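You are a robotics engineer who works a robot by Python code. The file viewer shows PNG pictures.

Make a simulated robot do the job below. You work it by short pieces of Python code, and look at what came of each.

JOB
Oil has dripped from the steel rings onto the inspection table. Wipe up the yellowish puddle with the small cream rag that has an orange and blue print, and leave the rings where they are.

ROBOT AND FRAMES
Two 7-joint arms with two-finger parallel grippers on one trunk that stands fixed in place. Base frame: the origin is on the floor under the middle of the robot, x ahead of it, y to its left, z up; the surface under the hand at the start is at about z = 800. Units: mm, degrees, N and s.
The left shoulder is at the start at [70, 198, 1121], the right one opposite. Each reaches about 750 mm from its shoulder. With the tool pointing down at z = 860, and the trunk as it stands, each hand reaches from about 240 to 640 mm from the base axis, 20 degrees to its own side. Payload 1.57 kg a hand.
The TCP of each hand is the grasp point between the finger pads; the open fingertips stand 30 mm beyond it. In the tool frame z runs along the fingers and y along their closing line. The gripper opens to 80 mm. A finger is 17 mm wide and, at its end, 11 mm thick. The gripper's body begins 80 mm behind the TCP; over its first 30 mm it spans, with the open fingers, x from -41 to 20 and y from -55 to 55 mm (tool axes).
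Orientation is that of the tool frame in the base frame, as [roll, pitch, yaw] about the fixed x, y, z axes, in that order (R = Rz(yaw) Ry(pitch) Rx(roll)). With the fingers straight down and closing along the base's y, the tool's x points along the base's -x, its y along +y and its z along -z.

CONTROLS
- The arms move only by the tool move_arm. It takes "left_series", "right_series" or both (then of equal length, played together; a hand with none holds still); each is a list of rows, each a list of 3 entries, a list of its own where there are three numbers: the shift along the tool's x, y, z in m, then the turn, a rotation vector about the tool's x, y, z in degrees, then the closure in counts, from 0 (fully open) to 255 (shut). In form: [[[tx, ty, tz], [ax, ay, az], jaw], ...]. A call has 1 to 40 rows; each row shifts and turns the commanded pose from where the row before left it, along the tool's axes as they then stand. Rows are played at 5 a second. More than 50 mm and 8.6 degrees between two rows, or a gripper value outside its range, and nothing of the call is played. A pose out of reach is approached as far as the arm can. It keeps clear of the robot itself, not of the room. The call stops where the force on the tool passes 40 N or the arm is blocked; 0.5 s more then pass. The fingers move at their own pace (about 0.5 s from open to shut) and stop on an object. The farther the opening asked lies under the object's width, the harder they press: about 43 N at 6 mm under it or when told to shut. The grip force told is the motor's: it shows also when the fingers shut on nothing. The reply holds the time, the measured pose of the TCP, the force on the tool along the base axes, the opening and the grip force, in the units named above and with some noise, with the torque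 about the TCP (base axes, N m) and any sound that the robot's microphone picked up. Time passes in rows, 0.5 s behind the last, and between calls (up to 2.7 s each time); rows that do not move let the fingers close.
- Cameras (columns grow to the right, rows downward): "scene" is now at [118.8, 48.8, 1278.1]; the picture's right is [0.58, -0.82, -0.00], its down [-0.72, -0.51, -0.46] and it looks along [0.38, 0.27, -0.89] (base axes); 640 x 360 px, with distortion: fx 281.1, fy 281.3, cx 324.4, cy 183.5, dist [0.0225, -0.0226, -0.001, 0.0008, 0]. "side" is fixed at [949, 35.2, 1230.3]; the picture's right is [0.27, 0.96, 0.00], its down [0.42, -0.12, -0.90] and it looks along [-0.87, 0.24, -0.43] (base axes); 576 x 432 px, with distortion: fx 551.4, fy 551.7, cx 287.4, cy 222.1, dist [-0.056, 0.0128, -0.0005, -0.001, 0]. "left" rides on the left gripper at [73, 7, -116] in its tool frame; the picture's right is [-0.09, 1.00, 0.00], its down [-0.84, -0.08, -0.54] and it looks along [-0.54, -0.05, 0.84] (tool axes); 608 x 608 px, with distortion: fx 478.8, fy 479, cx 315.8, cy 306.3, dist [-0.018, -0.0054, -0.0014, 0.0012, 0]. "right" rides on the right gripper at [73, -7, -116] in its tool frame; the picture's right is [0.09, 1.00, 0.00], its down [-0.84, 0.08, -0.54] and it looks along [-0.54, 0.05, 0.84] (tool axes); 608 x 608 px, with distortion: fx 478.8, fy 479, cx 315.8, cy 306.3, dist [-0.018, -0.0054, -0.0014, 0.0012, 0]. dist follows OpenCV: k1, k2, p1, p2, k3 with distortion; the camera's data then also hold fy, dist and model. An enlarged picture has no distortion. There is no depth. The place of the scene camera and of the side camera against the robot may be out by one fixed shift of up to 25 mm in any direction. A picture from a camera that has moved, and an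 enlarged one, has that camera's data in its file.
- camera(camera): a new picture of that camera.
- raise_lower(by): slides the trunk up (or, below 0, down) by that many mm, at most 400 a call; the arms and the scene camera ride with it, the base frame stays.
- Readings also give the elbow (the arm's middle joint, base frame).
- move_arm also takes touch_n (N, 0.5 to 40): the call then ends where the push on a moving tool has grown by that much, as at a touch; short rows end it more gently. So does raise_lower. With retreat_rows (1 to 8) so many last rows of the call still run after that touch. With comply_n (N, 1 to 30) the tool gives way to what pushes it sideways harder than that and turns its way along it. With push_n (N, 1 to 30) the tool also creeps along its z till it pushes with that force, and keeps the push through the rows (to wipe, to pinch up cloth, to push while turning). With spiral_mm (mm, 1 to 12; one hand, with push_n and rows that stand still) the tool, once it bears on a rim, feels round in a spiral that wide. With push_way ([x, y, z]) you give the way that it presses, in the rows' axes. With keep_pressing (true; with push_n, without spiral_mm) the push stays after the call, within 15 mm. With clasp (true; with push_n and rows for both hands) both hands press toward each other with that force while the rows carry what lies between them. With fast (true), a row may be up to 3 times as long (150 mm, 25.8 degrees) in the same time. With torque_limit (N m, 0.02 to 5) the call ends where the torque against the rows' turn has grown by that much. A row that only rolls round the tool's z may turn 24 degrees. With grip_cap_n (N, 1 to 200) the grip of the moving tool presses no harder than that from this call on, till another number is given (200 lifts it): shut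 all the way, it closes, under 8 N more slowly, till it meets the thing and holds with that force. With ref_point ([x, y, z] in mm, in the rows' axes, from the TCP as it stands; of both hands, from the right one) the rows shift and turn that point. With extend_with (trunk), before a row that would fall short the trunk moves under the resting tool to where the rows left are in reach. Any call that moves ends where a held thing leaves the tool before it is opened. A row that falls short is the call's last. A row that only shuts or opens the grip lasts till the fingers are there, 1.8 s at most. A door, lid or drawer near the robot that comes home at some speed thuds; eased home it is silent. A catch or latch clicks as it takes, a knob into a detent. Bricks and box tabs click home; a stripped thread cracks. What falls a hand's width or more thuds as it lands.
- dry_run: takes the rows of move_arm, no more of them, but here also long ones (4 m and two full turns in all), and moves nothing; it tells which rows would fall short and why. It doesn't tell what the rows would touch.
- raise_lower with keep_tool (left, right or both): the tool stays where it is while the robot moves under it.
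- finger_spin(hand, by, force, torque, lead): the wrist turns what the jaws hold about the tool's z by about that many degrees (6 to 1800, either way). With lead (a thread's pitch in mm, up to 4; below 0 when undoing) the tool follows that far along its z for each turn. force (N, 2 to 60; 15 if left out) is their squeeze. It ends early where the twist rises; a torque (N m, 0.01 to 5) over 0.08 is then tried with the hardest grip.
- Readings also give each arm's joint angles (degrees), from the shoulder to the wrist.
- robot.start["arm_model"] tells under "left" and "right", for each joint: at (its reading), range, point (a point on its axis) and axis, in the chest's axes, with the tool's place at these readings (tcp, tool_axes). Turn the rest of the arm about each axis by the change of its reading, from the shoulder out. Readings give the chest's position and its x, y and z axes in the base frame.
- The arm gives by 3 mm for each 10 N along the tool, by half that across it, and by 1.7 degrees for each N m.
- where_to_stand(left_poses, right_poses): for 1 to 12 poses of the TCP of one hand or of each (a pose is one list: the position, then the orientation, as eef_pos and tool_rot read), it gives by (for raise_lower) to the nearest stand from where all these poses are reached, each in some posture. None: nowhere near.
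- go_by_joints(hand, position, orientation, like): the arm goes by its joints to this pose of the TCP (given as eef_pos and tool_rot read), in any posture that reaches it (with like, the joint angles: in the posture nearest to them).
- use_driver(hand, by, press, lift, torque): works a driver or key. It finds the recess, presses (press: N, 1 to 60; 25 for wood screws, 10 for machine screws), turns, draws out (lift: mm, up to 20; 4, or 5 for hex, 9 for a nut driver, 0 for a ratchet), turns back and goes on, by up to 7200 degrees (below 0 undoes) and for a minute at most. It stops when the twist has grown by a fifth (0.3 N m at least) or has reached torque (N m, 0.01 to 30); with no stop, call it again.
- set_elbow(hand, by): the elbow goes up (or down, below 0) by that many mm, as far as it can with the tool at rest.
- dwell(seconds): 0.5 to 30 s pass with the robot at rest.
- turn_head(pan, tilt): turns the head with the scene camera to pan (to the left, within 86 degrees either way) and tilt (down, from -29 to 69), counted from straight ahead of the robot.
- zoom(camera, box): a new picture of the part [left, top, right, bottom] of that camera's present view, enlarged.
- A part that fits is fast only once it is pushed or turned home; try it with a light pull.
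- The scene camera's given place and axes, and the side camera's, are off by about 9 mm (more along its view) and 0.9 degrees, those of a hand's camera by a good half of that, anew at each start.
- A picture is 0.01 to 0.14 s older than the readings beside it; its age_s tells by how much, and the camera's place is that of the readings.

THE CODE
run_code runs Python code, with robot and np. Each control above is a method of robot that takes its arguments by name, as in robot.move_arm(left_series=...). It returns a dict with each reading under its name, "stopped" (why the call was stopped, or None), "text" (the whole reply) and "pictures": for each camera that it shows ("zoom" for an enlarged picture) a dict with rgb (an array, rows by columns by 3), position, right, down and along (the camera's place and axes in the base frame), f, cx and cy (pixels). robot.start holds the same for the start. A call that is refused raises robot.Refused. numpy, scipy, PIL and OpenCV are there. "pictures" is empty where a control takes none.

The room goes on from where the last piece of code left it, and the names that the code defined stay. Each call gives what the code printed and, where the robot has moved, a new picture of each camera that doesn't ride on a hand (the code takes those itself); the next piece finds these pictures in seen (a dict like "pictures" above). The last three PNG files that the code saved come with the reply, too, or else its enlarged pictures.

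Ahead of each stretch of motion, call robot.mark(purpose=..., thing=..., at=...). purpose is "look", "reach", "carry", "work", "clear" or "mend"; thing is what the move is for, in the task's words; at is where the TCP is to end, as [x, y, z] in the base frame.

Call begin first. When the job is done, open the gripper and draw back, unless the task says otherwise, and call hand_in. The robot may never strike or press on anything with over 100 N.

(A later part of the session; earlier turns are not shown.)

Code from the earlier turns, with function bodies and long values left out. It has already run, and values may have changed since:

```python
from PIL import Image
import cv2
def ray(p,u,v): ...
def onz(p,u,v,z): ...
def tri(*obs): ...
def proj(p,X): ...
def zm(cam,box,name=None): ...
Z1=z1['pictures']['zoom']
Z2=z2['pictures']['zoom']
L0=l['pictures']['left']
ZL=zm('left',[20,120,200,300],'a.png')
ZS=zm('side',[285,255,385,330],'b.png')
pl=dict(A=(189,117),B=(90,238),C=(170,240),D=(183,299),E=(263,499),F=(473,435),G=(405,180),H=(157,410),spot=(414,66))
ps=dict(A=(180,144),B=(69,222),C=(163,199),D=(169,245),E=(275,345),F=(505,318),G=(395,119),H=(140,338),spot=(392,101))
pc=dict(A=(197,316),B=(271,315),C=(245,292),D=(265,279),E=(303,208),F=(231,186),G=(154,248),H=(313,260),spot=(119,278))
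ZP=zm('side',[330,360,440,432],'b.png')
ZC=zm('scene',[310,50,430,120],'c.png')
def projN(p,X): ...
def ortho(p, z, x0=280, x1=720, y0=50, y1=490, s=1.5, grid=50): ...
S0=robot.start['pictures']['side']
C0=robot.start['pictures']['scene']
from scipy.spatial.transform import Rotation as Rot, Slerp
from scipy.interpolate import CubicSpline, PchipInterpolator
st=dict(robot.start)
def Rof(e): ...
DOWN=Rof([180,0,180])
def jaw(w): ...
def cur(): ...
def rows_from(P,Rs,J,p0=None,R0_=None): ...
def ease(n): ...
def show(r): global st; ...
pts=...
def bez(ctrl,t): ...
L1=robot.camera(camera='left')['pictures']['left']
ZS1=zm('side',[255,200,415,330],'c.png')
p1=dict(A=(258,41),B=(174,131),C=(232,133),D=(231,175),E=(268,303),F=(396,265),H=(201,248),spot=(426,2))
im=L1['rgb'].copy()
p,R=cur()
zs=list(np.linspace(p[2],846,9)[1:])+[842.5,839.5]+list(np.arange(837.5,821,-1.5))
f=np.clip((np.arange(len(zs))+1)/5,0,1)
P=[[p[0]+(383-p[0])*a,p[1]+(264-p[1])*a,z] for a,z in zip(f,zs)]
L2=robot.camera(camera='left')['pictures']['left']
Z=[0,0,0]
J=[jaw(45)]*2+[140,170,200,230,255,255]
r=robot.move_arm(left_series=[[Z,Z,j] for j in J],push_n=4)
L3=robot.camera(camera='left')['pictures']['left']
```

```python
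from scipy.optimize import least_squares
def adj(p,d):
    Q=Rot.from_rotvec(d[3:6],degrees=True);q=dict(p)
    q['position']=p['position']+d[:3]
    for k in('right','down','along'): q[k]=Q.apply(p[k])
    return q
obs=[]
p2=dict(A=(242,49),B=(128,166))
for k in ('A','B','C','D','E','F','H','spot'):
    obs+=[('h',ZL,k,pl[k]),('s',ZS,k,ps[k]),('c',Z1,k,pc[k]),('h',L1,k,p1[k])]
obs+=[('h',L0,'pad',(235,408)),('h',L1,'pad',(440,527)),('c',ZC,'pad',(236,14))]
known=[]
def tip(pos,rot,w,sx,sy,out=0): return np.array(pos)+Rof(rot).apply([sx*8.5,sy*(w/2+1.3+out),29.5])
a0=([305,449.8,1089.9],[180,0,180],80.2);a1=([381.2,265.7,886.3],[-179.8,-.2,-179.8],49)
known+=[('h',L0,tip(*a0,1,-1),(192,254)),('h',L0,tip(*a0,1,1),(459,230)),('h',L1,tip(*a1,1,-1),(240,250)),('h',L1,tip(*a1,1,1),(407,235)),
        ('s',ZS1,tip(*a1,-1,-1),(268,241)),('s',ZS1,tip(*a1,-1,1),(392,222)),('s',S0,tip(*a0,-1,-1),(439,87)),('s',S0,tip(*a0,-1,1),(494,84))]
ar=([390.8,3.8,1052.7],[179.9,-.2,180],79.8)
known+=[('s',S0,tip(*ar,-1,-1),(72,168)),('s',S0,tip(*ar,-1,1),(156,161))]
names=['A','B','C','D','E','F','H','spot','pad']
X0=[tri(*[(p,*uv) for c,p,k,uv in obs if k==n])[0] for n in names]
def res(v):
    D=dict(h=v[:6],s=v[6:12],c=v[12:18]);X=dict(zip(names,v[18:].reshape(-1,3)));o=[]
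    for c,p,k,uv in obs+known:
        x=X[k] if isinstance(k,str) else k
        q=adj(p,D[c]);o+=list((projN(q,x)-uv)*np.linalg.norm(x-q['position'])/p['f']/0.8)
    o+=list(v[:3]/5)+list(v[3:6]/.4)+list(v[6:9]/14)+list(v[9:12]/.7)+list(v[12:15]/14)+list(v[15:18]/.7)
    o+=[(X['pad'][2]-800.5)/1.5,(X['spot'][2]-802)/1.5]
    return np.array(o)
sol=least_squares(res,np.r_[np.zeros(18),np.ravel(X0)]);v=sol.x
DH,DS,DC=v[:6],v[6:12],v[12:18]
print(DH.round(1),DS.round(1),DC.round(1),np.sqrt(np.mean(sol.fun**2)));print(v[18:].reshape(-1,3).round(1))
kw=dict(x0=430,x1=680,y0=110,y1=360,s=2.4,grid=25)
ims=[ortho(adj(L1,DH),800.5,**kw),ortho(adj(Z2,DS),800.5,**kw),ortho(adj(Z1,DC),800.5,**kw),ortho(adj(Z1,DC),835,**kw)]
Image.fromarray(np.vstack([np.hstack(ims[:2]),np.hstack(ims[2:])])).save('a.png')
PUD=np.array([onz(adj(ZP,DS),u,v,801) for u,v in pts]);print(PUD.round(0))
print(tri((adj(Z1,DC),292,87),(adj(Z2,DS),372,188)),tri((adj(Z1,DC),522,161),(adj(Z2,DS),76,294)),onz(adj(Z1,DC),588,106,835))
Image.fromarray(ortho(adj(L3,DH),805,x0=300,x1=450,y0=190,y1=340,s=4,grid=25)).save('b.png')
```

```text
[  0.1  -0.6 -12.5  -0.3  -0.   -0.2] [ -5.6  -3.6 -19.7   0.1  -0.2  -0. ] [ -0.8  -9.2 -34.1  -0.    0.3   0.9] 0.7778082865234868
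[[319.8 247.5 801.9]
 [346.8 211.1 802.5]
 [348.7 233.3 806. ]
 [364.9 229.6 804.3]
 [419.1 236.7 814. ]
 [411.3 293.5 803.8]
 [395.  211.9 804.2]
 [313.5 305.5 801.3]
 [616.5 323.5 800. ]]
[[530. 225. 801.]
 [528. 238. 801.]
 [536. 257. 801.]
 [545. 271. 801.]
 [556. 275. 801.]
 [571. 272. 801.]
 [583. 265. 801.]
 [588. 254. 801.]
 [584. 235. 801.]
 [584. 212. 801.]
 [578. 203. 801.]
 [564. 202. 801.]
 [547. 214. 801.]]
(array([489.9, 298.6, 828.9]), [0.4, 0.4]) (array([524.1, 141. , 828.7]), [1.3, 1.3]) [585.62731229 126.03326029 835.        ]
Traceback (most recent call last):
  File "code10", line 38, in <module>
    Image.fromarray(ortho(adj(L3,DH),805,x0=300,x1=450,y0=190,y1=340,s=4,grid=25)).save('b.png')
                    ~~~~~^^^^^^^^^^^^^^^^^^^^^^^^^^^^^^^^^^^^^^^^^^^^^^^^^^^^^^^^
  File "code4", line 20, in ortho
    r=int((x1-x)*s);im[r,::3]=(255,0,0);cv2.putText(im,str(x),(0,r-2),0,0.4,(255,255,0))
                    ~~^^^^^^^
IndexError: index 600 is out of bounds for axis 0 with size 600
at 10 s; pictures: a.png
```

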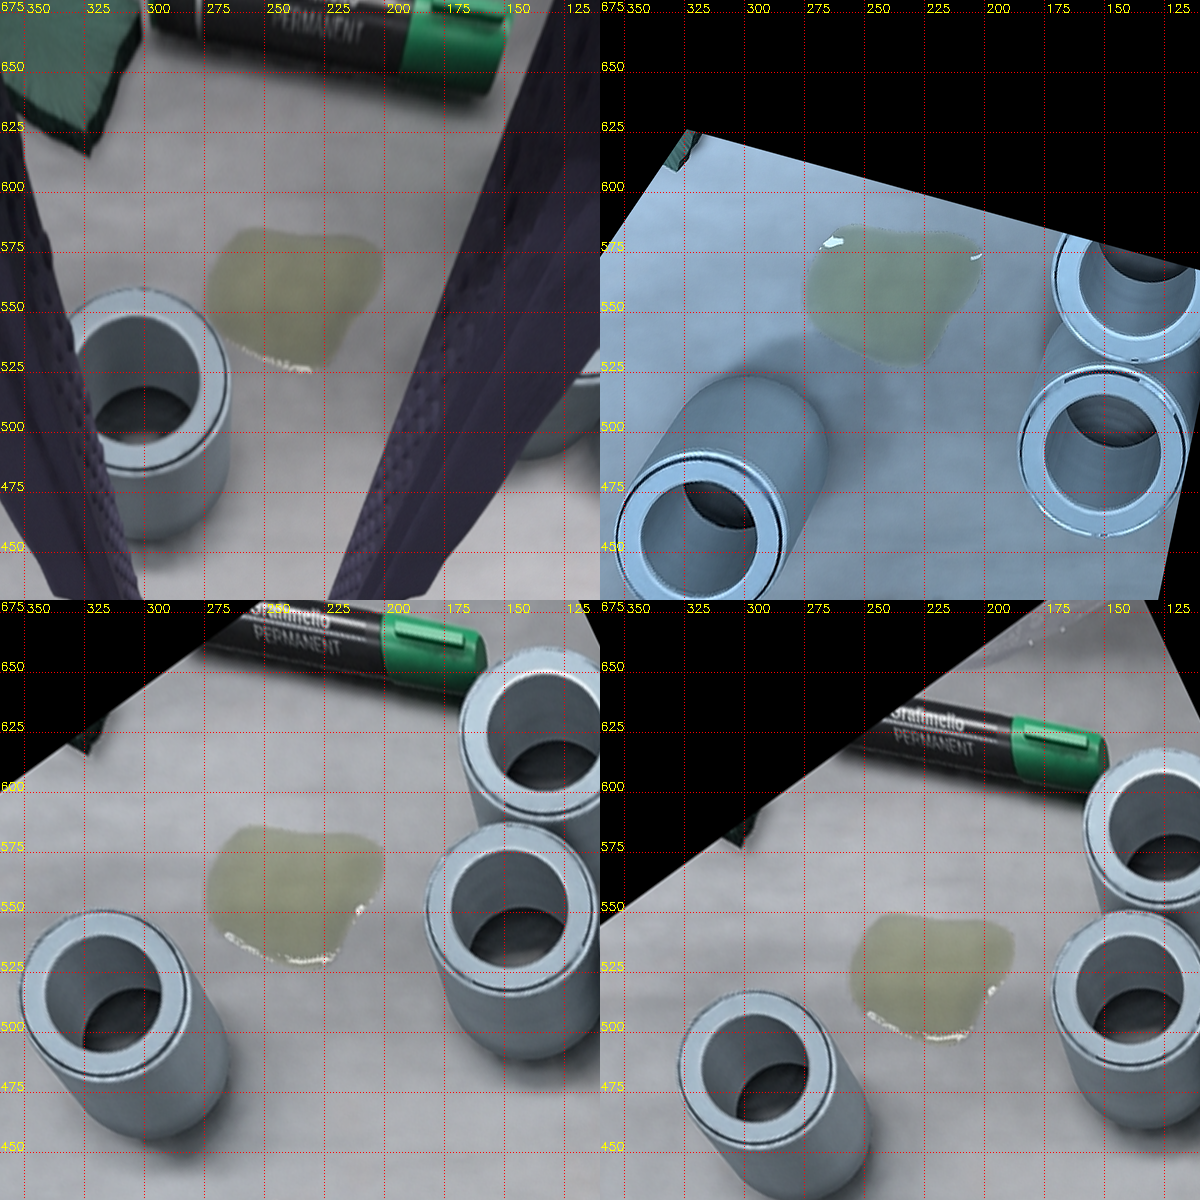

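```python
def Y(a): return Rot.from_euler('z',a,degrees=True)*DOWN
p,R=cur();tgt=np.array([528,229,856.])
n=12;e=ease(n)
P=bez([p,p+[0,0,75],[520,228,915],tgt],e)
rows=rows_from(P,[Y(-10*a) for a in e],[255]*n)
print(P.round(0),robot.dry_run(left_series=rows)['text'])
robot.mark(purpose='carry',thing='small cream rag',at=tgt.tolist())
r=robot.move_arm(left_series=rows);show(r)
def look():
    global LH,SS,CC
    LH=robot.camera(camera='left')['pictures']['left']
    Image.fromarray(LH['rgb']).save('a.png')
    SS=zm('side',[290,300,466,432],'b.png')
    CC=zm('scene',[310,50,430,120],'c.png')
look()
```

```text
[[382. 265. 837.]
 [384. 264. 848.]
 [391. 262. 863.]
 [405. 259. 877.]
 [426. 253. 888.]
 [452. 247. 894.]
 [478. 240. 894.]
 [500. 235. 888.]
 [516. 231. 879.]
 [524. 229. 868.]
 [527. 229. 859.]
 [528. 229. 856.]] every row is in reach
{'stopped': None, 'clock': 13.0, 'left_eef_pos': [527.2, 229.3, 856.4], 'left_tool_rot': [179.7, 0.1, 170.3], 'left_contact_force': [0.0, 0.6, -0.3], 'left_wrist_torque': [0.0, 0.03, 0.05], 'left_opening': 4.0, 'left_grasp_force': 43.1, 'left_joint angles': [-63.9, 146.4, 41.8, 88.6, 115.4, -60.1, 29.2], 'left_elbow': [275.6, 324.5, 1200.6], "left joints allow a turn about the tool's z of": [200.0, -140.0], 'chest position': [1.9, 1.2, 1120.6]}
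["left joints allow a turn about the tool's z of: [200.0, -140.0]"]
at 13 s; pictures: scene, side, a.png, b.png, c.png
```

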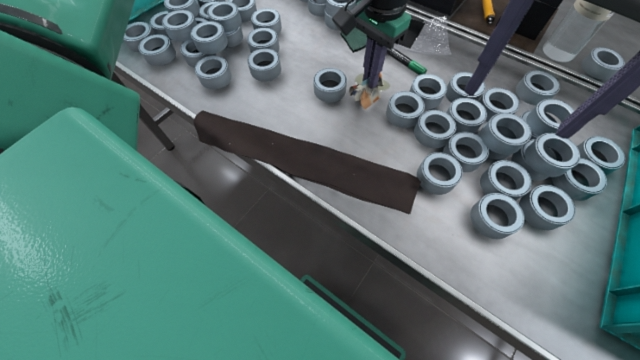

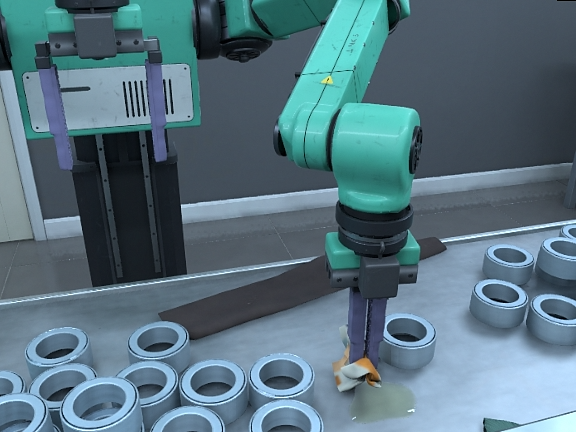

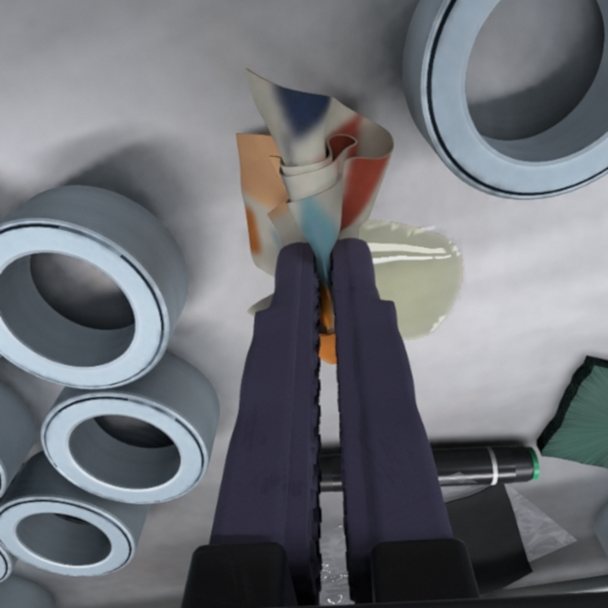

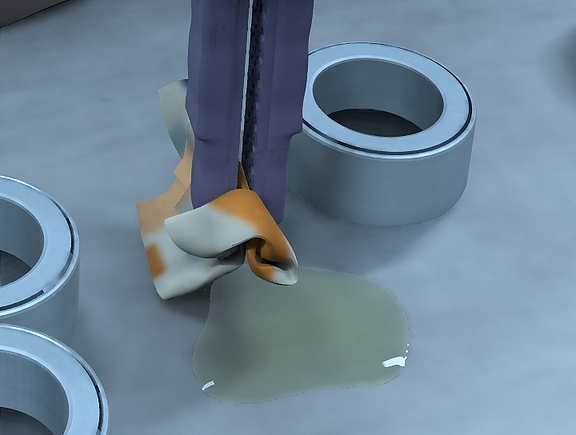

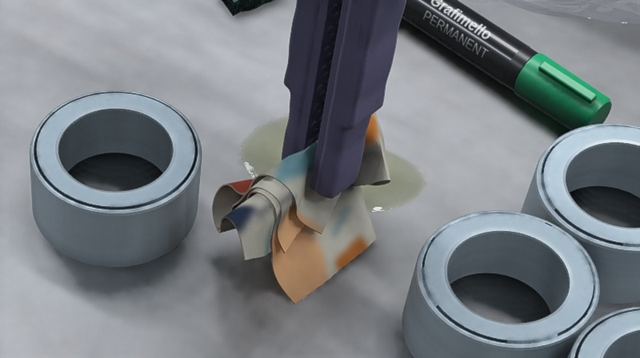

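```python
def path_rows(W,step=8):
    # W: waypoints (x,y,yaw) after the present pose
    p,R=cur();a0=(R*DOWN.inv()).as_rotvec(degrees=True)[2]
    W=np.array([[p[0],p[1],a0]]+list(W),float)
    d=np.r_[0,np.cumsum(np.linalg.norm(np.diff(W[:,:2],axis=0),axis=1))]
    n=int(np.ceil(d[-1]/step));s=np.linspace(0,d[-1],n+1)[1:]
    xy=CubicSpline(d,W[:,:2],bc_type='natural')(s);ya=PchipInterpolator(d,W[:,2])(s)
    return rows_from([[x,y,p[2]] for x,y in xy],[Y(a) for a in ya],[255]*n),xy
W1=[(551,218,-12),(574,208,-14),(585,215,-10),(580,227,-3),(556,234,6),(532,240,16)]
W2=[(532,250,26),(556,250,28),(580,248,28),(586,259,32),(575,269,38),(552,268,44),(540,256,40)]
rows,_=path_rows(W1+W2,step=10);print(len(rows),robot.dry_run(left_series=rows)['text'])
p,R=cur();tgt=np.array([528,229,834.5])
robot.mark(purpose='work',thing='yellowish puddle',at=[532,240,832])
P=bez([p,tgt],ease(4))
r=robot.move_arm(left_series=rows_from(P,[Y(-10)]*4,[255]*4));show(r)
if r['stopped'] is None:
    rows,xy=path_rows(W1,step=7)
    r=robot.move_arm(left_series=[[Z,Z,255]]*2+rows,push_n=5);show(r)
look()
```

```text
26 left hand would fall short: row 2, 3, 4, 5, 6, 7, 8, 9, 10, 11, 12, 16, 17, 18, 19, 20, 21, 22, 23, 24 (row 2: joint 1, 2 at its end (1 is at the shoulder); short by 12.0 mm and 1.0 degrees; another posture of the arm reaches the last pose; with extend_with the robot looks for a place from which the rows are in reach)
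{'stopped': None, 'clock': 14.2, 'left_eef_pos': [528.5, 229.3, 839.7], 'left_tool_rot': [-179.8, 0.2, 169.9], 'left_contact_force': [-0.7, 0.0, 0.4], 'left_wrist_torque': [0.01, -0.01, 0.05], 'left_opening': 4.0, 'left_grasp_force': 43.1, 'left_joint angles': [-65.9, 146.4, 41.6, 88.0, 114.8, -58.3, 28.6], 'left_elbow': [278.8, 320.3, 1190.9], 'left hand out of reach, approached as far as the arm can': 'row 3 (row 3: joint 1, 2 at its end (1 is at the shoulder); short by 5.0 mm and 0.0 degrees)', "left joints allow a turn about the tool's z of": [200.0, -140.0], 'chest position': [1.8, 1.3, 1120.6]}
['left hand out of reach, approached as far as the arm can: row 3 (row 3: joint 1, 2 at its end (1 is at the shoulder); short by 5.0 mm and 0.0 degrees)', "left joints allow a turn about the tool's z of: [200.0, -140.0]"]
{'stopped': None, 'clock': 14.9, 'left_eef_pos': [527.4, 230.3, 838.7], 'left_tool_rot': [-179.8, 0.2, 169.9], 'left_contact_force': [-0.8, 0.2, 0.2], 'left_wrist_torque': [0.02, 0.02, 0.06], 'left_opening': 4.0, 'left_grasp_force': 42.3, 'left_joint angles': [-66.2, 146.5, 41.4, 88.1, 114.6, -57.9, 28.7], 'left_elbow': [279.2, 322.4, 1189.2], 'left hand out of reach, approached as far as the arm can': 'row 3 (row 3: joint 1, 2 at its end (1 is at the shoulder); short by 7.0 mm and 1.0 degrees)', "left joints allow a turn about the tool's z of": [200.0, -140.0], 'chest position': [2.0, 1.3, 1120.6]}
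['left hand out of reach, approached as far as the arm can: row 3 (row 3: joint 1, 2 at its end (1 is at the shoulder); short by 7.0 mm and 1.0 degrees)', "left joints allow a turn about the tool's z of: [200.0, -140.0]"]
at 15 s; pictures: scene, side, a.png, b.png, c.png
```

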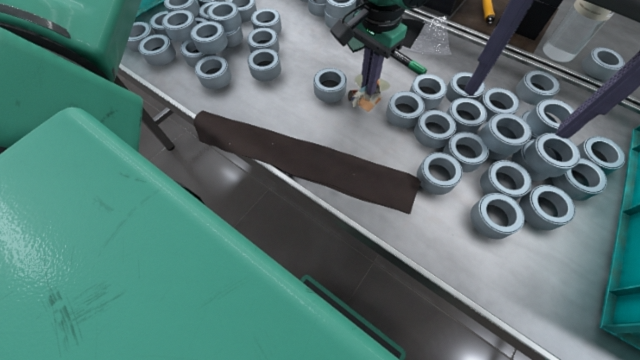

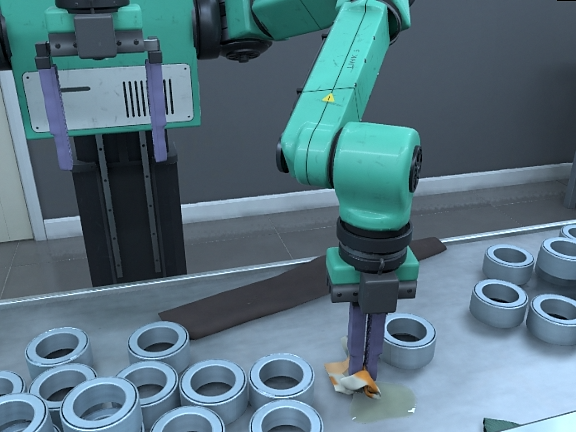

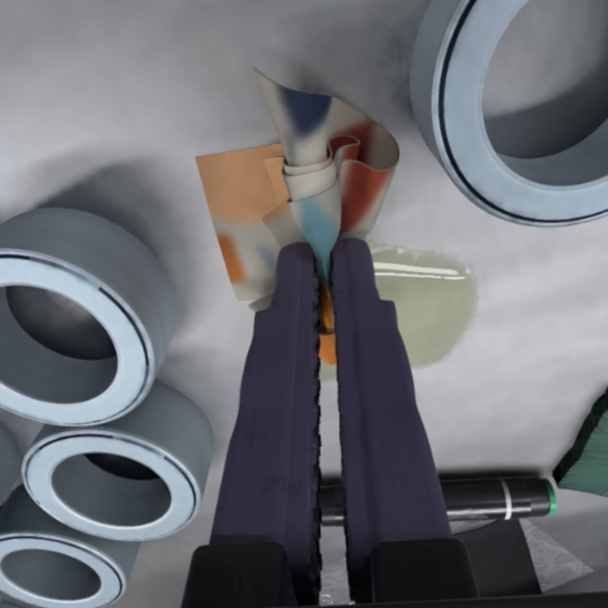

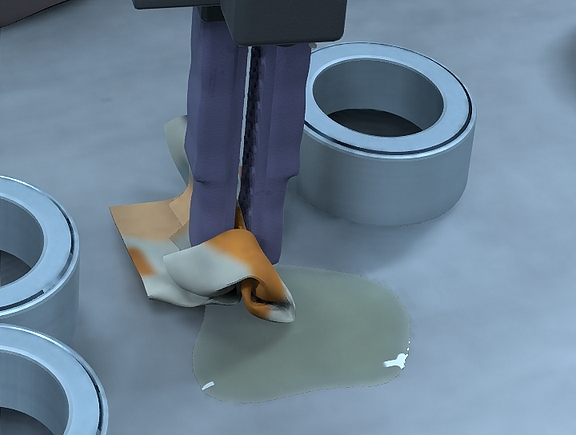

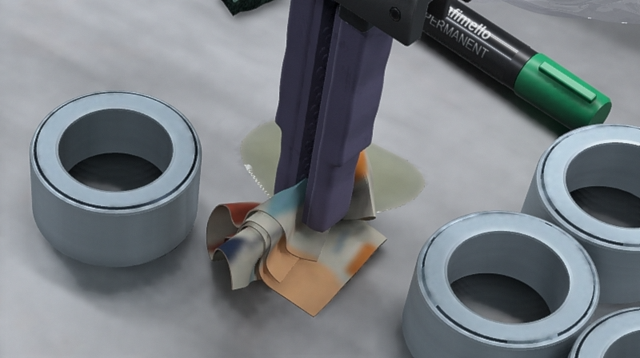

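```python
M=robot.start['arm_model']['left']
q0=np.array(M['at']);rng=np.array(M['range'])
def fk(q,chest=np.array([2.0,1.3,1120.6])):
    Rr=Rot.identity();t=np.zeros(3);pts_=[]
    for i in range(7):
        a=np.array(M['axis'][i]);a/=np.linalg.norm(a);c=np.array(M['point'][i])
        pts_.append(Rr.apply(c)+t)
        Q=Rot.from_rotvec(a*np.radians(q[i]-q0[i]))
        t=t+Rr.apply(c-Q.apply(c));Rr=Rr*Q
    A=Rot.from_matrix(np.array(st['chest axes']).T)
    return A.apply(Rr.apply(M['tcp'])+t)+chest,A*Rr*Rot.from_matrix(np.array(M['tool_axes']).T),A.apply(pts_)+chest
qc=np.array(st['left_joint angles']);a,b,c=fk(qc);print(a,b.as_euler('xyz',degrees=True),c[3])
from scipy.optimize import minimize
def best(pos,Rt,drop,qi):
    ch=np.array([2,1.3,1120.6-drop])
    def eq(v):
        a,b,_=fk(v[:7],ch);return np.r_[(a-pos)/10,(b*Rt.inv()).as_rotvec(degrees=True)]
    s=minimize(lambda v:-v[7],np.r_[qi,0],constraints=[dict(type='eq',fun=eq),dict(type='ineq',fun=lambda v:np.r_[v[:7]-rng[:,0]-v[7],rng[:,1]-v[:7]-v[7]])],method='SLSQP',options=dict(maxiter=60))
    return s.x.round(0),round(float(np.abs(eq(s.x)).max()),2)
for drop in (0,40,80,120,160):
    for pos,ya in (([585,208,831],-12),([586,265,831],30)):
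        for tilt in (0,10,20):
            print(drop,pos,tilt,*best(np.array(pos),Rot.from_euler('y',-tilt,degrees=True)*Y(ya),drop,qc))
```

```text
[523.91278915 229.06794383 838.98467712] [-1.79924232e+02  1.71163736e-01  1.69834114e+02] [ 278.20751842  320.79217245 1189.92137801]
0 [585, 208, 831] 0 [-80. 161.  49.  57. 120. -66.  16. -14.] 0.0
0 [585, 208, 831] 10 [-72. 153.  43.  78. 110. -50.  29.  -6.] 0.0
0 [585, 208, 831] 20 [-68. 149.  36.  92.  91. -38.  47.  -2.] 0.0
0 [586, 265, 831] 0 [-79. 160.  41.  52. 130. -64.  47. -13.] 0.0
0 [586, 265, 831] 10 [-70. 151.  37.  74. 118. -48.  60.  -4.] 0.0
0 [586, 265, 831] 20 [-65. 146.  30.  90.  99. -34.  78.   1.] 0.0
40 [585, 208, 831] 0 [-76. 157.  55.  61. 117. -71.  18. -10.] 0.0
40 [585, 208, 831] 10 [-69. 150.  48.  80. 108. -57.  29.  -3.] 0.0
40 [585, 208, 831] 20 [-64. 145.  41.  94.  93. -44.  44.   2.] 0.0
40 [586, 265, 831] 0 [-75. 156.  47.  56. 124. -70.  50.  -9.] 0.0
40 [586, 265, 831] 10 [-66. 147.  41.  77. 115. -54.  61.  -0.] 0.0
40 [586, 265, 831] 20 [-60. 141.  35.  92.  99. -41.  76.   6.] 0.0
80 [585, 208, 831] 0 [-74. 155.  60.  62. 114. -77.  19.  -8.] 0.0
80 [585, 208, 831] 10 [-67. 148.  53.  81. 107. -63.  29.  -1.] 0.0
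80 [585, 208, 831] 20 [-61. 142.  46.  95.  95. -51.  41.   5.] 0.0
80 [586, 265, 831] 0 [-72. 153.  53.  58. 120. -76.  52.  -6.] 0.0
80 [586, 265, 831] 10 [-63. 144.  46.  78. 113. -61.  62.   3.] 0.0
80 [586, 265, 831] 20 [-57. 138.  40.  93. 100. -48.  73.   9.] 0.0
120 [585, 208, 831] 0 [-73. 154.  67.  61. 111. -84.  19.  -7.] 0.0
120 [585, 208, 831] 10 [-65. 146.  59.  81. 107. -70.  28.   1.] 0.0
120 [585, 208, 831] 20 [-59. 140.  51.  95.  97. -58.  38.   7.] 0.0
120 [586, 265, 831] 0 [-70. 151.  59.  58. 116. -83.  52.  -4.] 0.0
120 [586, 265, 831] 10 [-62. 143.  52.  78. 111. -68.  61.   4.] 0.0
120 [586, 265, 831] 20 [-55. 136.  45.  93. 101. -55.  71.  11.] 0.0
160 [585, 208, 831] 0 [-73. 154.  75.  59. 107. -92.  19.  -7.] 0.0
160 [585, 208, 831] 10 [-64. 145.  65.  79. 106. -77.  27.   2.] 0.0
160 [585, 208, 831] 20 [-58. 139.  57.  94.  98. -65.  36.   8.] 0.0
160 [586, 265, 831] 0 [-70. 151.  68.  55. 111. -90.  52.  -4.] 0.0
160 [586, 265, 831] 10 [-61. 142.  58.  76. 110. -75.  61.   5.] 0.0
160 [586, 265, 831] 20 [-54. 135.  51.  91. 102. -63.  69.  12.] 0.0
at 15 s; pictures: none, as the robot has not moved
```

```python
def YT(a,t): return Rot.from_euler('z',a,degrees=True)*Rot.from_euler('y',-t,degrees=True)*DOWN
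HEEL=np.array([8.5,0,30])
for drop in (90,120):
  for tilt in (12,16):
    print(drop,tilt,[ (x,y,best(np.array([x,y,801.])-YT(ya,tilt).apply(HEEL),YT(ya,tilt),drop,qc)[0][7]) for x,y,ya in ((588,210,-10),(588,230,0),(590,255,20),(578,269,30),(548,268,40))])
C1=robot.camera(camera='right')['pictures']['right']
Image.fromarray(ortho(C1,840,x0=280,x1=620,y0=-170,y1=170,s=1.8)).save('a.png')
print(robot.start['right_eef_pos'])
```

```text
90 12 [(588, 210, np.float64(1.0)), (588, 230, np.float64(2.0)), (590, 255, np.float64(2.0)), (578, 269, np.float64(4.0)), (548, 268, np.float64(8.0))]
90 16 [(588, 210, np.float64(4.0)), (588, 230, np.float64(5.0)), (590, 255, np.float64(4.0)), (578, 269, np.float64(6.0)), (548, 268, np.float64(9.0))]
120 12 [(588, 210, np.float64(2.0)), (588, 230, np.float64(3.0)), (590, 255, np.float64(3.0)), (578, 269, np.float64(5.0)), (548, 268, np.float64(9.0))]
120 16 [(588, 210, np.float64(5.0)), (588, 230, np.float64(6.0)), (590, 255, np.float64(5.0)), (578, 269, np.float64(7.0)), (548, 268, np.float64(11.0))]
[390.8, 3.8, 1052.7]
at 15 s; pictures: a.png
```

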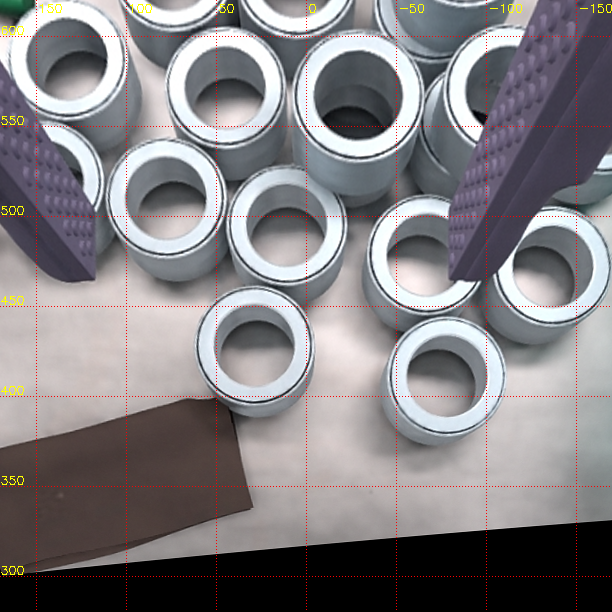

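```python
print(onz(adj(C0,DC),601,325,800),onz(adj(C0,DC),633,130,800))
robot.mark(purpose='look',thing='green crate below the right arm',at=list(st['left_eef_pos']))
r=robot.turn_head(pan=-8,tilt=50);show(r)
C2=robot.camera(camera='scene')['pictures']['scene']
print({a:b for a,b in C2.items() if a!='rgb'})
```

```text
[ 350.86829191 -272.95811277  800.        ] [ 755.97180106 -245.0361604   800.        ]
{'stopped': None, 'clock': 16.4, 'left_eef_pos': [527.4, 230.3, 838.8], 'left_tool_rot': [-179.8, 0.2, 169.9], 'left_contact_force': [0.2, 0.3, -0.3], 'left_wrist_torque': [0.03, 0.0, 0.05], 'left_opening': 4.0, 'left_grasp_force': 43.2, 'left_joint angles': [-66.2, 146.4, 41.4, 88.1, 114.6, -57.9, 28.8], 'left_elbow': [274.0, 318.4, 1190.2], 'chest position': [2.0, 1.3, 1120.6]}
[]
{'position': array([ 154.4,  -13.3, 1298.5]), 'right': array([-0.1395, -0.9902,  0.001 ]), 'down': array([-0.7597,  0.1064, -0.6416]), 'along': array([ 0.6352, -0.0903, -0.7671]), 'f': 281.1, 'cx': 324.4, 'cy': 183.5, 'fy': 281.3, 'dist': array([ 0.0225, -0.0226, -0.001 ,  0.0008,  0.    ]), 'model': 'radial', 'age_s': 0.032}
at 16 s; pictures: scene, side
```

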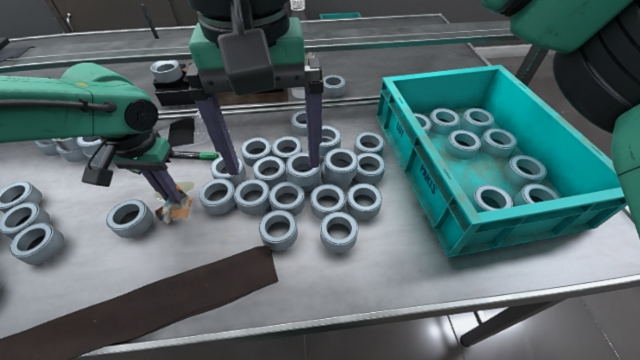

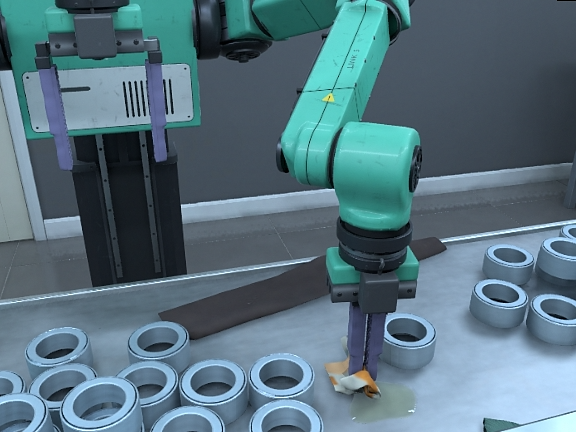

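```python
robot.mark(purpose='mend',thing='reach of the left arm for the yellowish puddle',at=list(st['left_eef_pos']))
r=robot.raise_lower(by=-110,keep_tool='left');show(r);print(r['right_eef_pos'],r['right_elbow'])
def wipe_rows(W,step=8,z=None):
    # W: (x,y,yaw,tilt) of the fingertips' heel
    p,R=cur();h=p+R.apply(HEEL);e=(R*DOWN.inv()).as_euler('xyz',degrees=True)
    W=np.array([[h[0],h[1],e[2],-e[1]]]+list(W),float)
    d=np.r_[0,np.cumsum(np.linalg.norm(np.diff(W[:,:2],axis=0),axis=1))]
    n=int(np.ceil(d[-1]/step));s=np.linspace(0,d[-1],n+1)[1:]
    xy=CubicSpline(d,W[:,:2],bc_type='natural')(s);an=PchipInterpolator(d,W[:,2:])(s)
    Rs=[YT(*a) for a in an]
    return rows_from([np.array([x,y,h[2] if z is None else z])-Q.apply(HEEL) for (x,y),Q in zip(xy,Rs)],Rs,[255]*n)
W1=[(548,219,-12,6),(574,208,-14,12),(586,214,-10,14),(581,227,-3,13),(555,234,6,9),(526,240,16,5)]
W2=[(527,249,26,5),(555,250,28,8),(580,247,28,12),(586,257,30,13),(574,268,36,11),(548,266,42,7),(536,254,40,5)]
rows=wipe_rows(W1+W2,step=8,z=801);print(len(rows),robot.dry_run(left_series=rows)['text'])
```

```text
{'stopped': None, 'clock': 18.6, 'left_eef_pos': [529.1, 228.4, 837.7], 'left_tool_rot': [-179.9, 0.2, 169.9], 'left_contact_force': [-0.7, -1.4, -0.6], 'left_wrist_torque': [0.02, -0.03, 0.06], 'left_opening': 4.0, 'left_grasp_force': 42.9, 'left_joint angles': [-53.7, 144.2, 45.6, 88.5, 120.8, -72.0, 26.3], 'left_elbow': [253.8, 328.1, 1123.1], 'chest position': [2.8, 0.0, 1012.1]}
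[]
[389.4, 4.7, 944.1] [305.2, -257.9, 1077.9]
35 every row is in reach
at 19 s; pictures: scene, side
```

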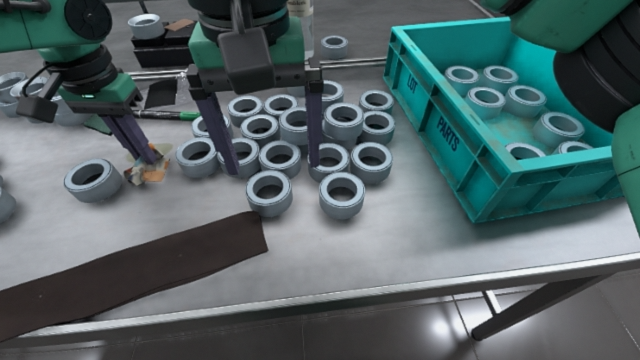

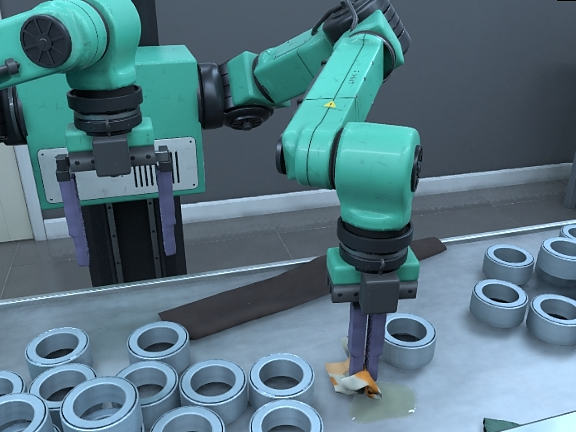

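```python
def look():
    global LH,SS,CC
    LH=robot.camera(camera='left')['pictures']['left']
    Image.fromarray(LH['rgb']).save('a.png')
    SS=zm('side',[290,300,466,432],'b.png')
    CC=zm('scene',[70,115,220,200],'c.png')
robot.mark(purpose='work',thing='yellowish puddle',at=[531,242,832])
rows=wipe_rows(W1,step=7)
r=robot.move_arm(left_series=[[[0,0,0.002],Z,255],[Z,Z,255],[Z,Z,255]]+rows,push_n=5);show(r)
look()
```

```text
{'stopped': None, 'clock': 23.8, 'left_eef_pos': [532.0, 242.9, 833.1], 'left_tool_rot': [179.9, 5.4, -164.2], 'left_contact_force': [1.9, -0.9, 5.8], 'left_wrist_torque': [-0.04, -0.03, -0.01], 'left_opening': 4.0, 'left_grasp_force': 42.6, 'left_joint angles': [-49.4, 143.5, 39.3, 94.1, 117.6, -64.4, 54.3], 'left_elbow': [243.4, 333.3, 1130.8], "left joints allow a turn about the tool's z of": [230.0, -120.0], 'chest position': [2.6, 0.0, 1011.3]}
["left joints allow a turn about the tool's z of: [230.0, -120.0]"]
at 24 s; pictures: scene, side, a.png, b.png, c.png
```

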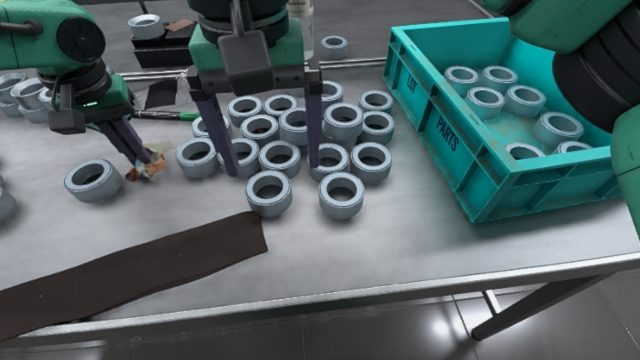

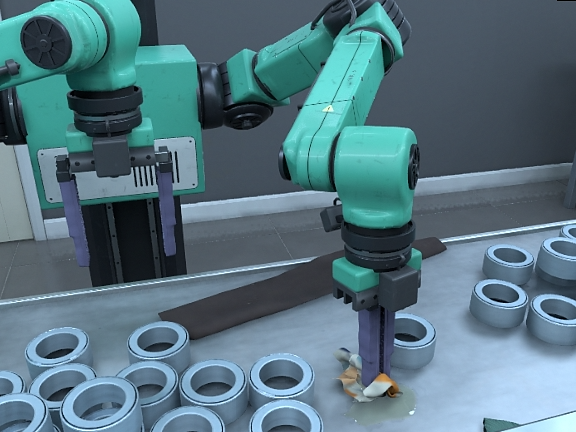

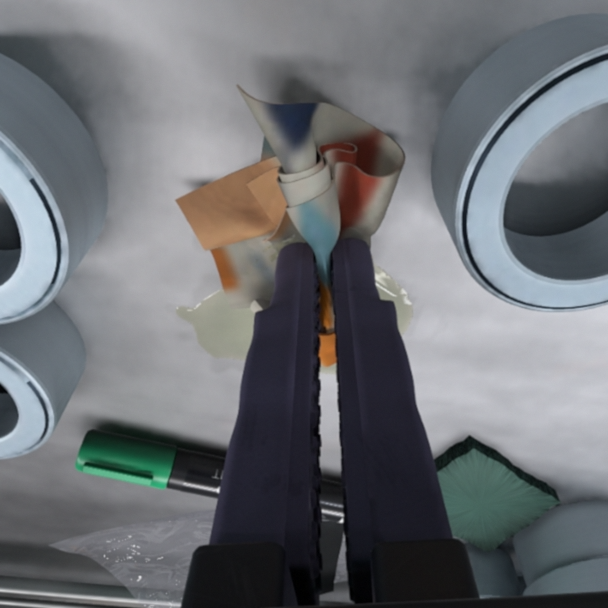

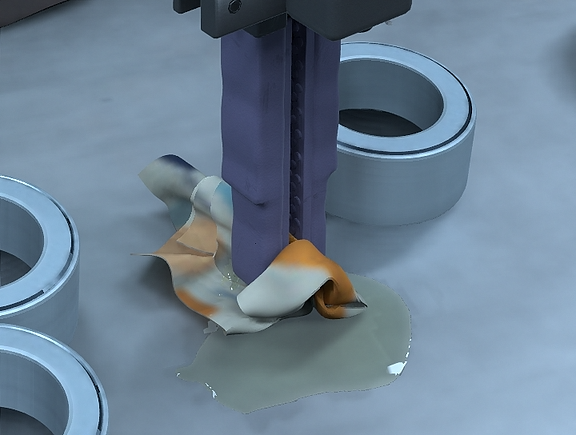

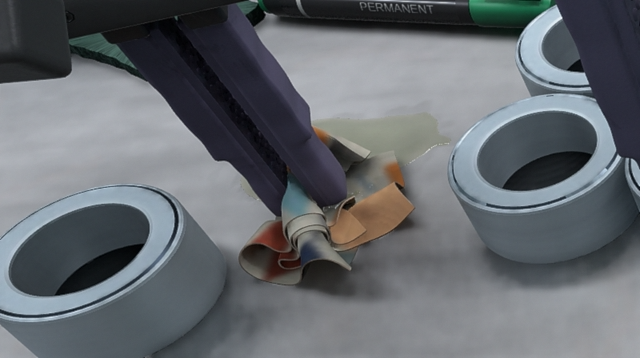

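```python
W2=[(540,246,22,6),(560,248,26,9),(578,247,28,12),(583,257,30,13),(572,267,36,11),(548,265,42,7),(532,252,34,5),(524,236,20,4)]
rows=wipe_rows(W2,step=4.5);t=robot.dry_run(left_series=rows)['text'];print(len(rows),t)
assert t.startswith('every')
robot.mark(purpose='work',thing='yellowish puddle',at=[530,238,833])
r=robot.move_arm(left_series=rows,push_n=5);show(r)
look()
```

```text
32 every row is in reach
{'stopped': None, 'clock': 31.9, 'left_eef_pos': [529.9, 238.6, 832.5], 'left_tool_rot': [-179.9, 3.9, -159.7], 'left_contact_force': [0.6, 0.3, 3.8], 'left_wrist_torque': [-0.01, 0.0, -0.01], 'left_opening': 4.0, 'left_grasp_force': 43.3, 'left_joint angles': [-53.2, 141.0, 45.3, 93.4, 114.5, -69.1, 59.9], 'left_elbow': [247.5, 336.8, 1121.4], "left joints allow a turn about the tool's z of": [230.0, -110.0], 'chest position': [2.6, 0.4, 1011.3]}
["left joints allow a turn about the tool's z of: [230.0, -110.0]"]
at 32 s; pictures: scene, side, a.png, b.png, c.png
```

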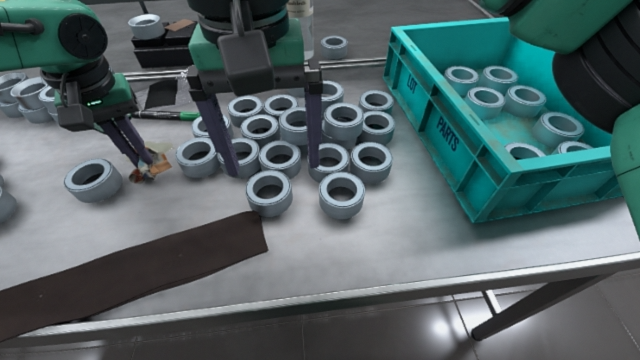

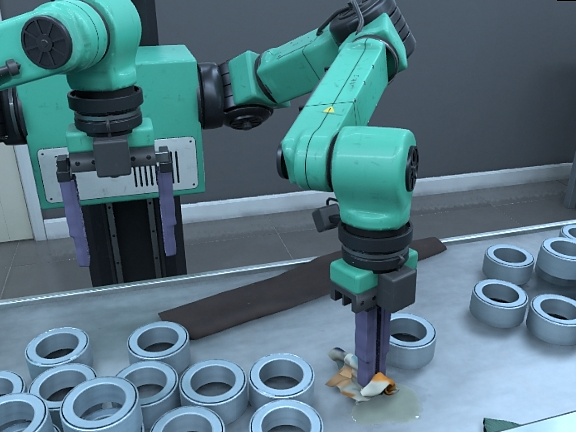

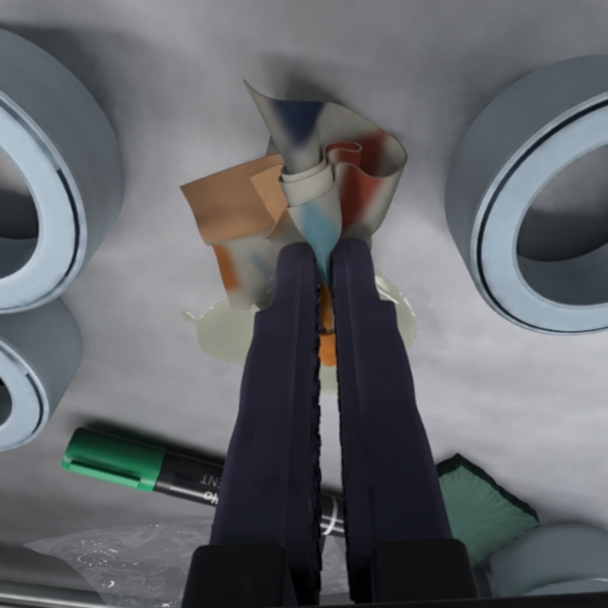

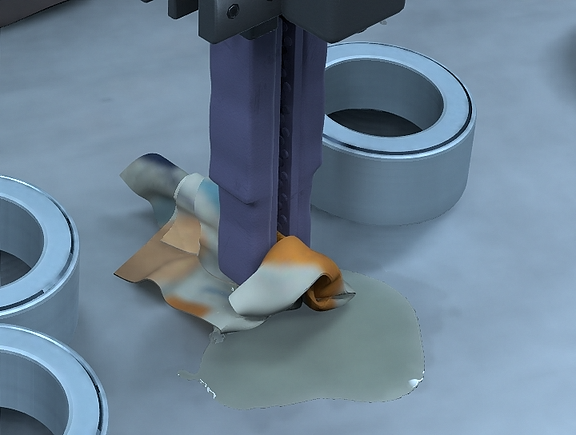

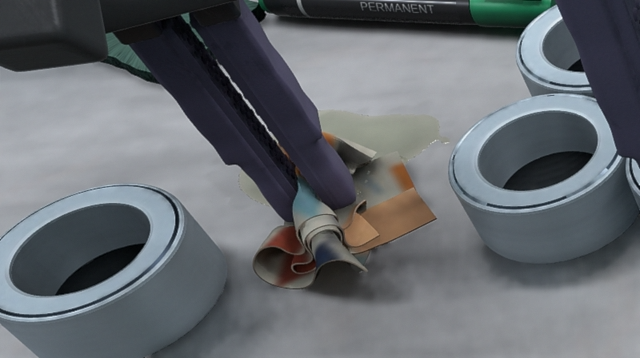

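```python
KW=dict(x0=471,x1=621,y0=165,y1=315,s=4)
def tint(p,D=DS):
    im=ortho(adj(p,D),800.5,grid=0,**KW).astype(float)
    im=cv2.GaussianBlur(im,(0,0),2)+1
    t=np.log(im[...,1]/im[...,2])
    base=np.median(t[int((621-595)*4):int((621-560)*4),int((315-310)*4):int((315-292)*4)])
    return t-base
def at(t,x,y): return round(float(t[int((621-x)*4)-6:int((621-x)*4)+6,int((315-y)*4)-6:int((315-y)*4)+6].mean()),3)
def report(p):
    t=tint(p);print([at(t,x,y) for x,y in((575,215),(575,235),(575,260),(560,268))]);return t
t0=report(Z2);t1=report(SS)
def vis(t,m=0.2): return cv2.applyColorMap(np.clip(t/m*255,0,255).astype(np.uint8),cv2.COLORMAP_VIRIDIS)[...,::-1]
Image.fromarray(np.hstack([vis(t0),vis(t1),ortho(adj(SS,DS),800.5,grid=25,**KW)])).save('a.png')
_=zm('side',[320,340,430,425],'b.png')
_=zm('left',[160,60,440,340],'c.png')
```

```text
[0.155, 0.159, 0.156, 0.15]
[0.117, 0.123, 0.124, 0.12]
at 32 s; pictures: a.png, b.png, c.png
```

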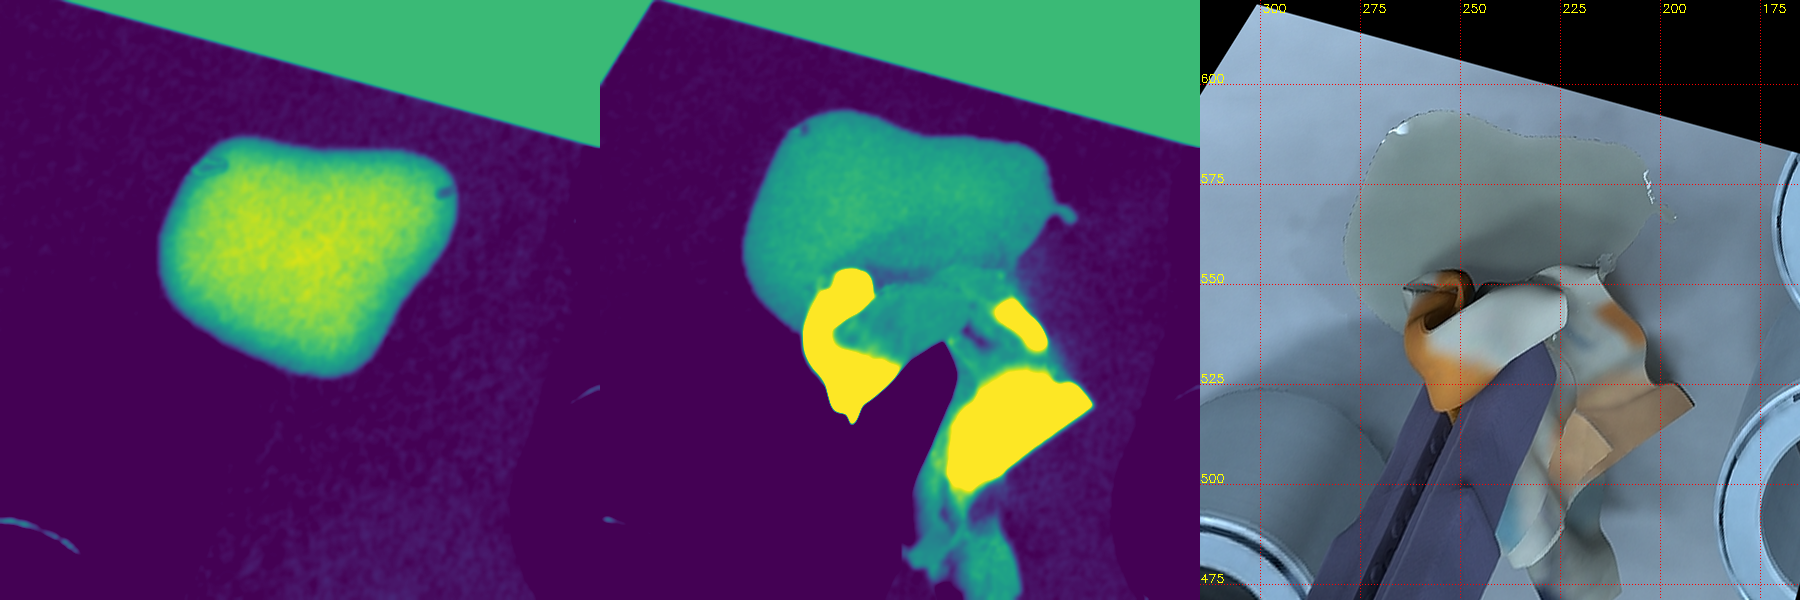

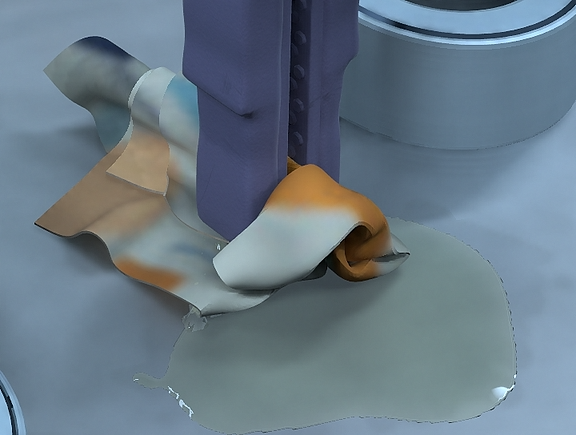

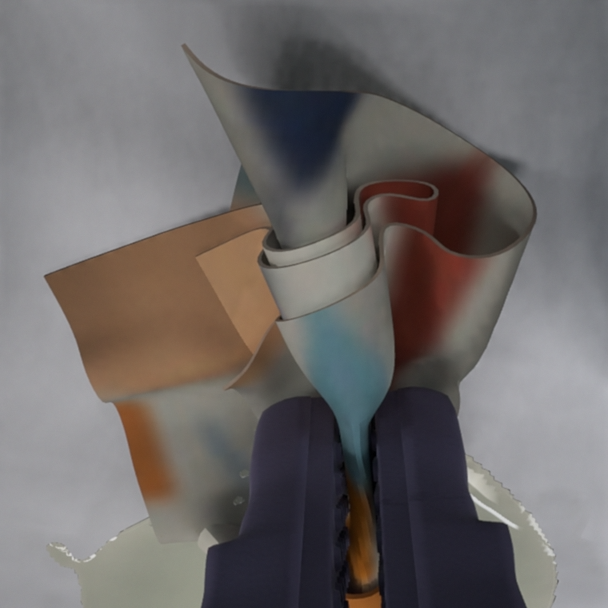

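```python
def wipe(W,step,push=5):
    rows=wipe_rows(W,step=step);t=robot.dry_run(left_series=rows)['text'];print(len(rows),t)
    assert t.startswith('every')
    w=W[-1];robot.mark(purpose='work',thing='yellowish puddle',at=(np.array([w[0],w[1],802.])-YT(w[2],w[3]).apply(HEEL)).round().tolist())
    r=robot.move_arm(left_series=rows,push_n=push);show(r);return r
r=wipe([(545,232,15,7),(566,232,12,10),(574,244,14,11),(566,255,18,10),(552,252,20,8),(548,242,18,7)],2.5)
look();t2=report(SS)
```

```text
39 every row is in reach
{'stopped': None, 'clock': 40.1, 'left_eef_pos': [550.8, 244.4, 833.5], 'left_tool_rot': [179.9, 6.7, -162.0], 'left_contact_force': [-0.8, 1.8, 4.6], 'left_wrist_torque': [0.04, -0.04, 0.02], 'left_opening': 4.0, 'left_grasp_force': 43.0, 'left_joint angles': [-55.4, 143.0, 45.7, 88.8, 113.0, -67.5, 56.4], 'left_elbow': [256.9, 332.0, 1115.5], "left joints allow a turn about the tool's z of": [230.0, -110.0], 'chest position': [2.6, 0.5, 1011.3]}
["left joints allow a turn about the tool's z of: [230.0, -110.0]"]
[0.113, 0.107, 0.585, 0.702]
at 40 s; pictures: scene, side, a.png, b.png, c.png
```

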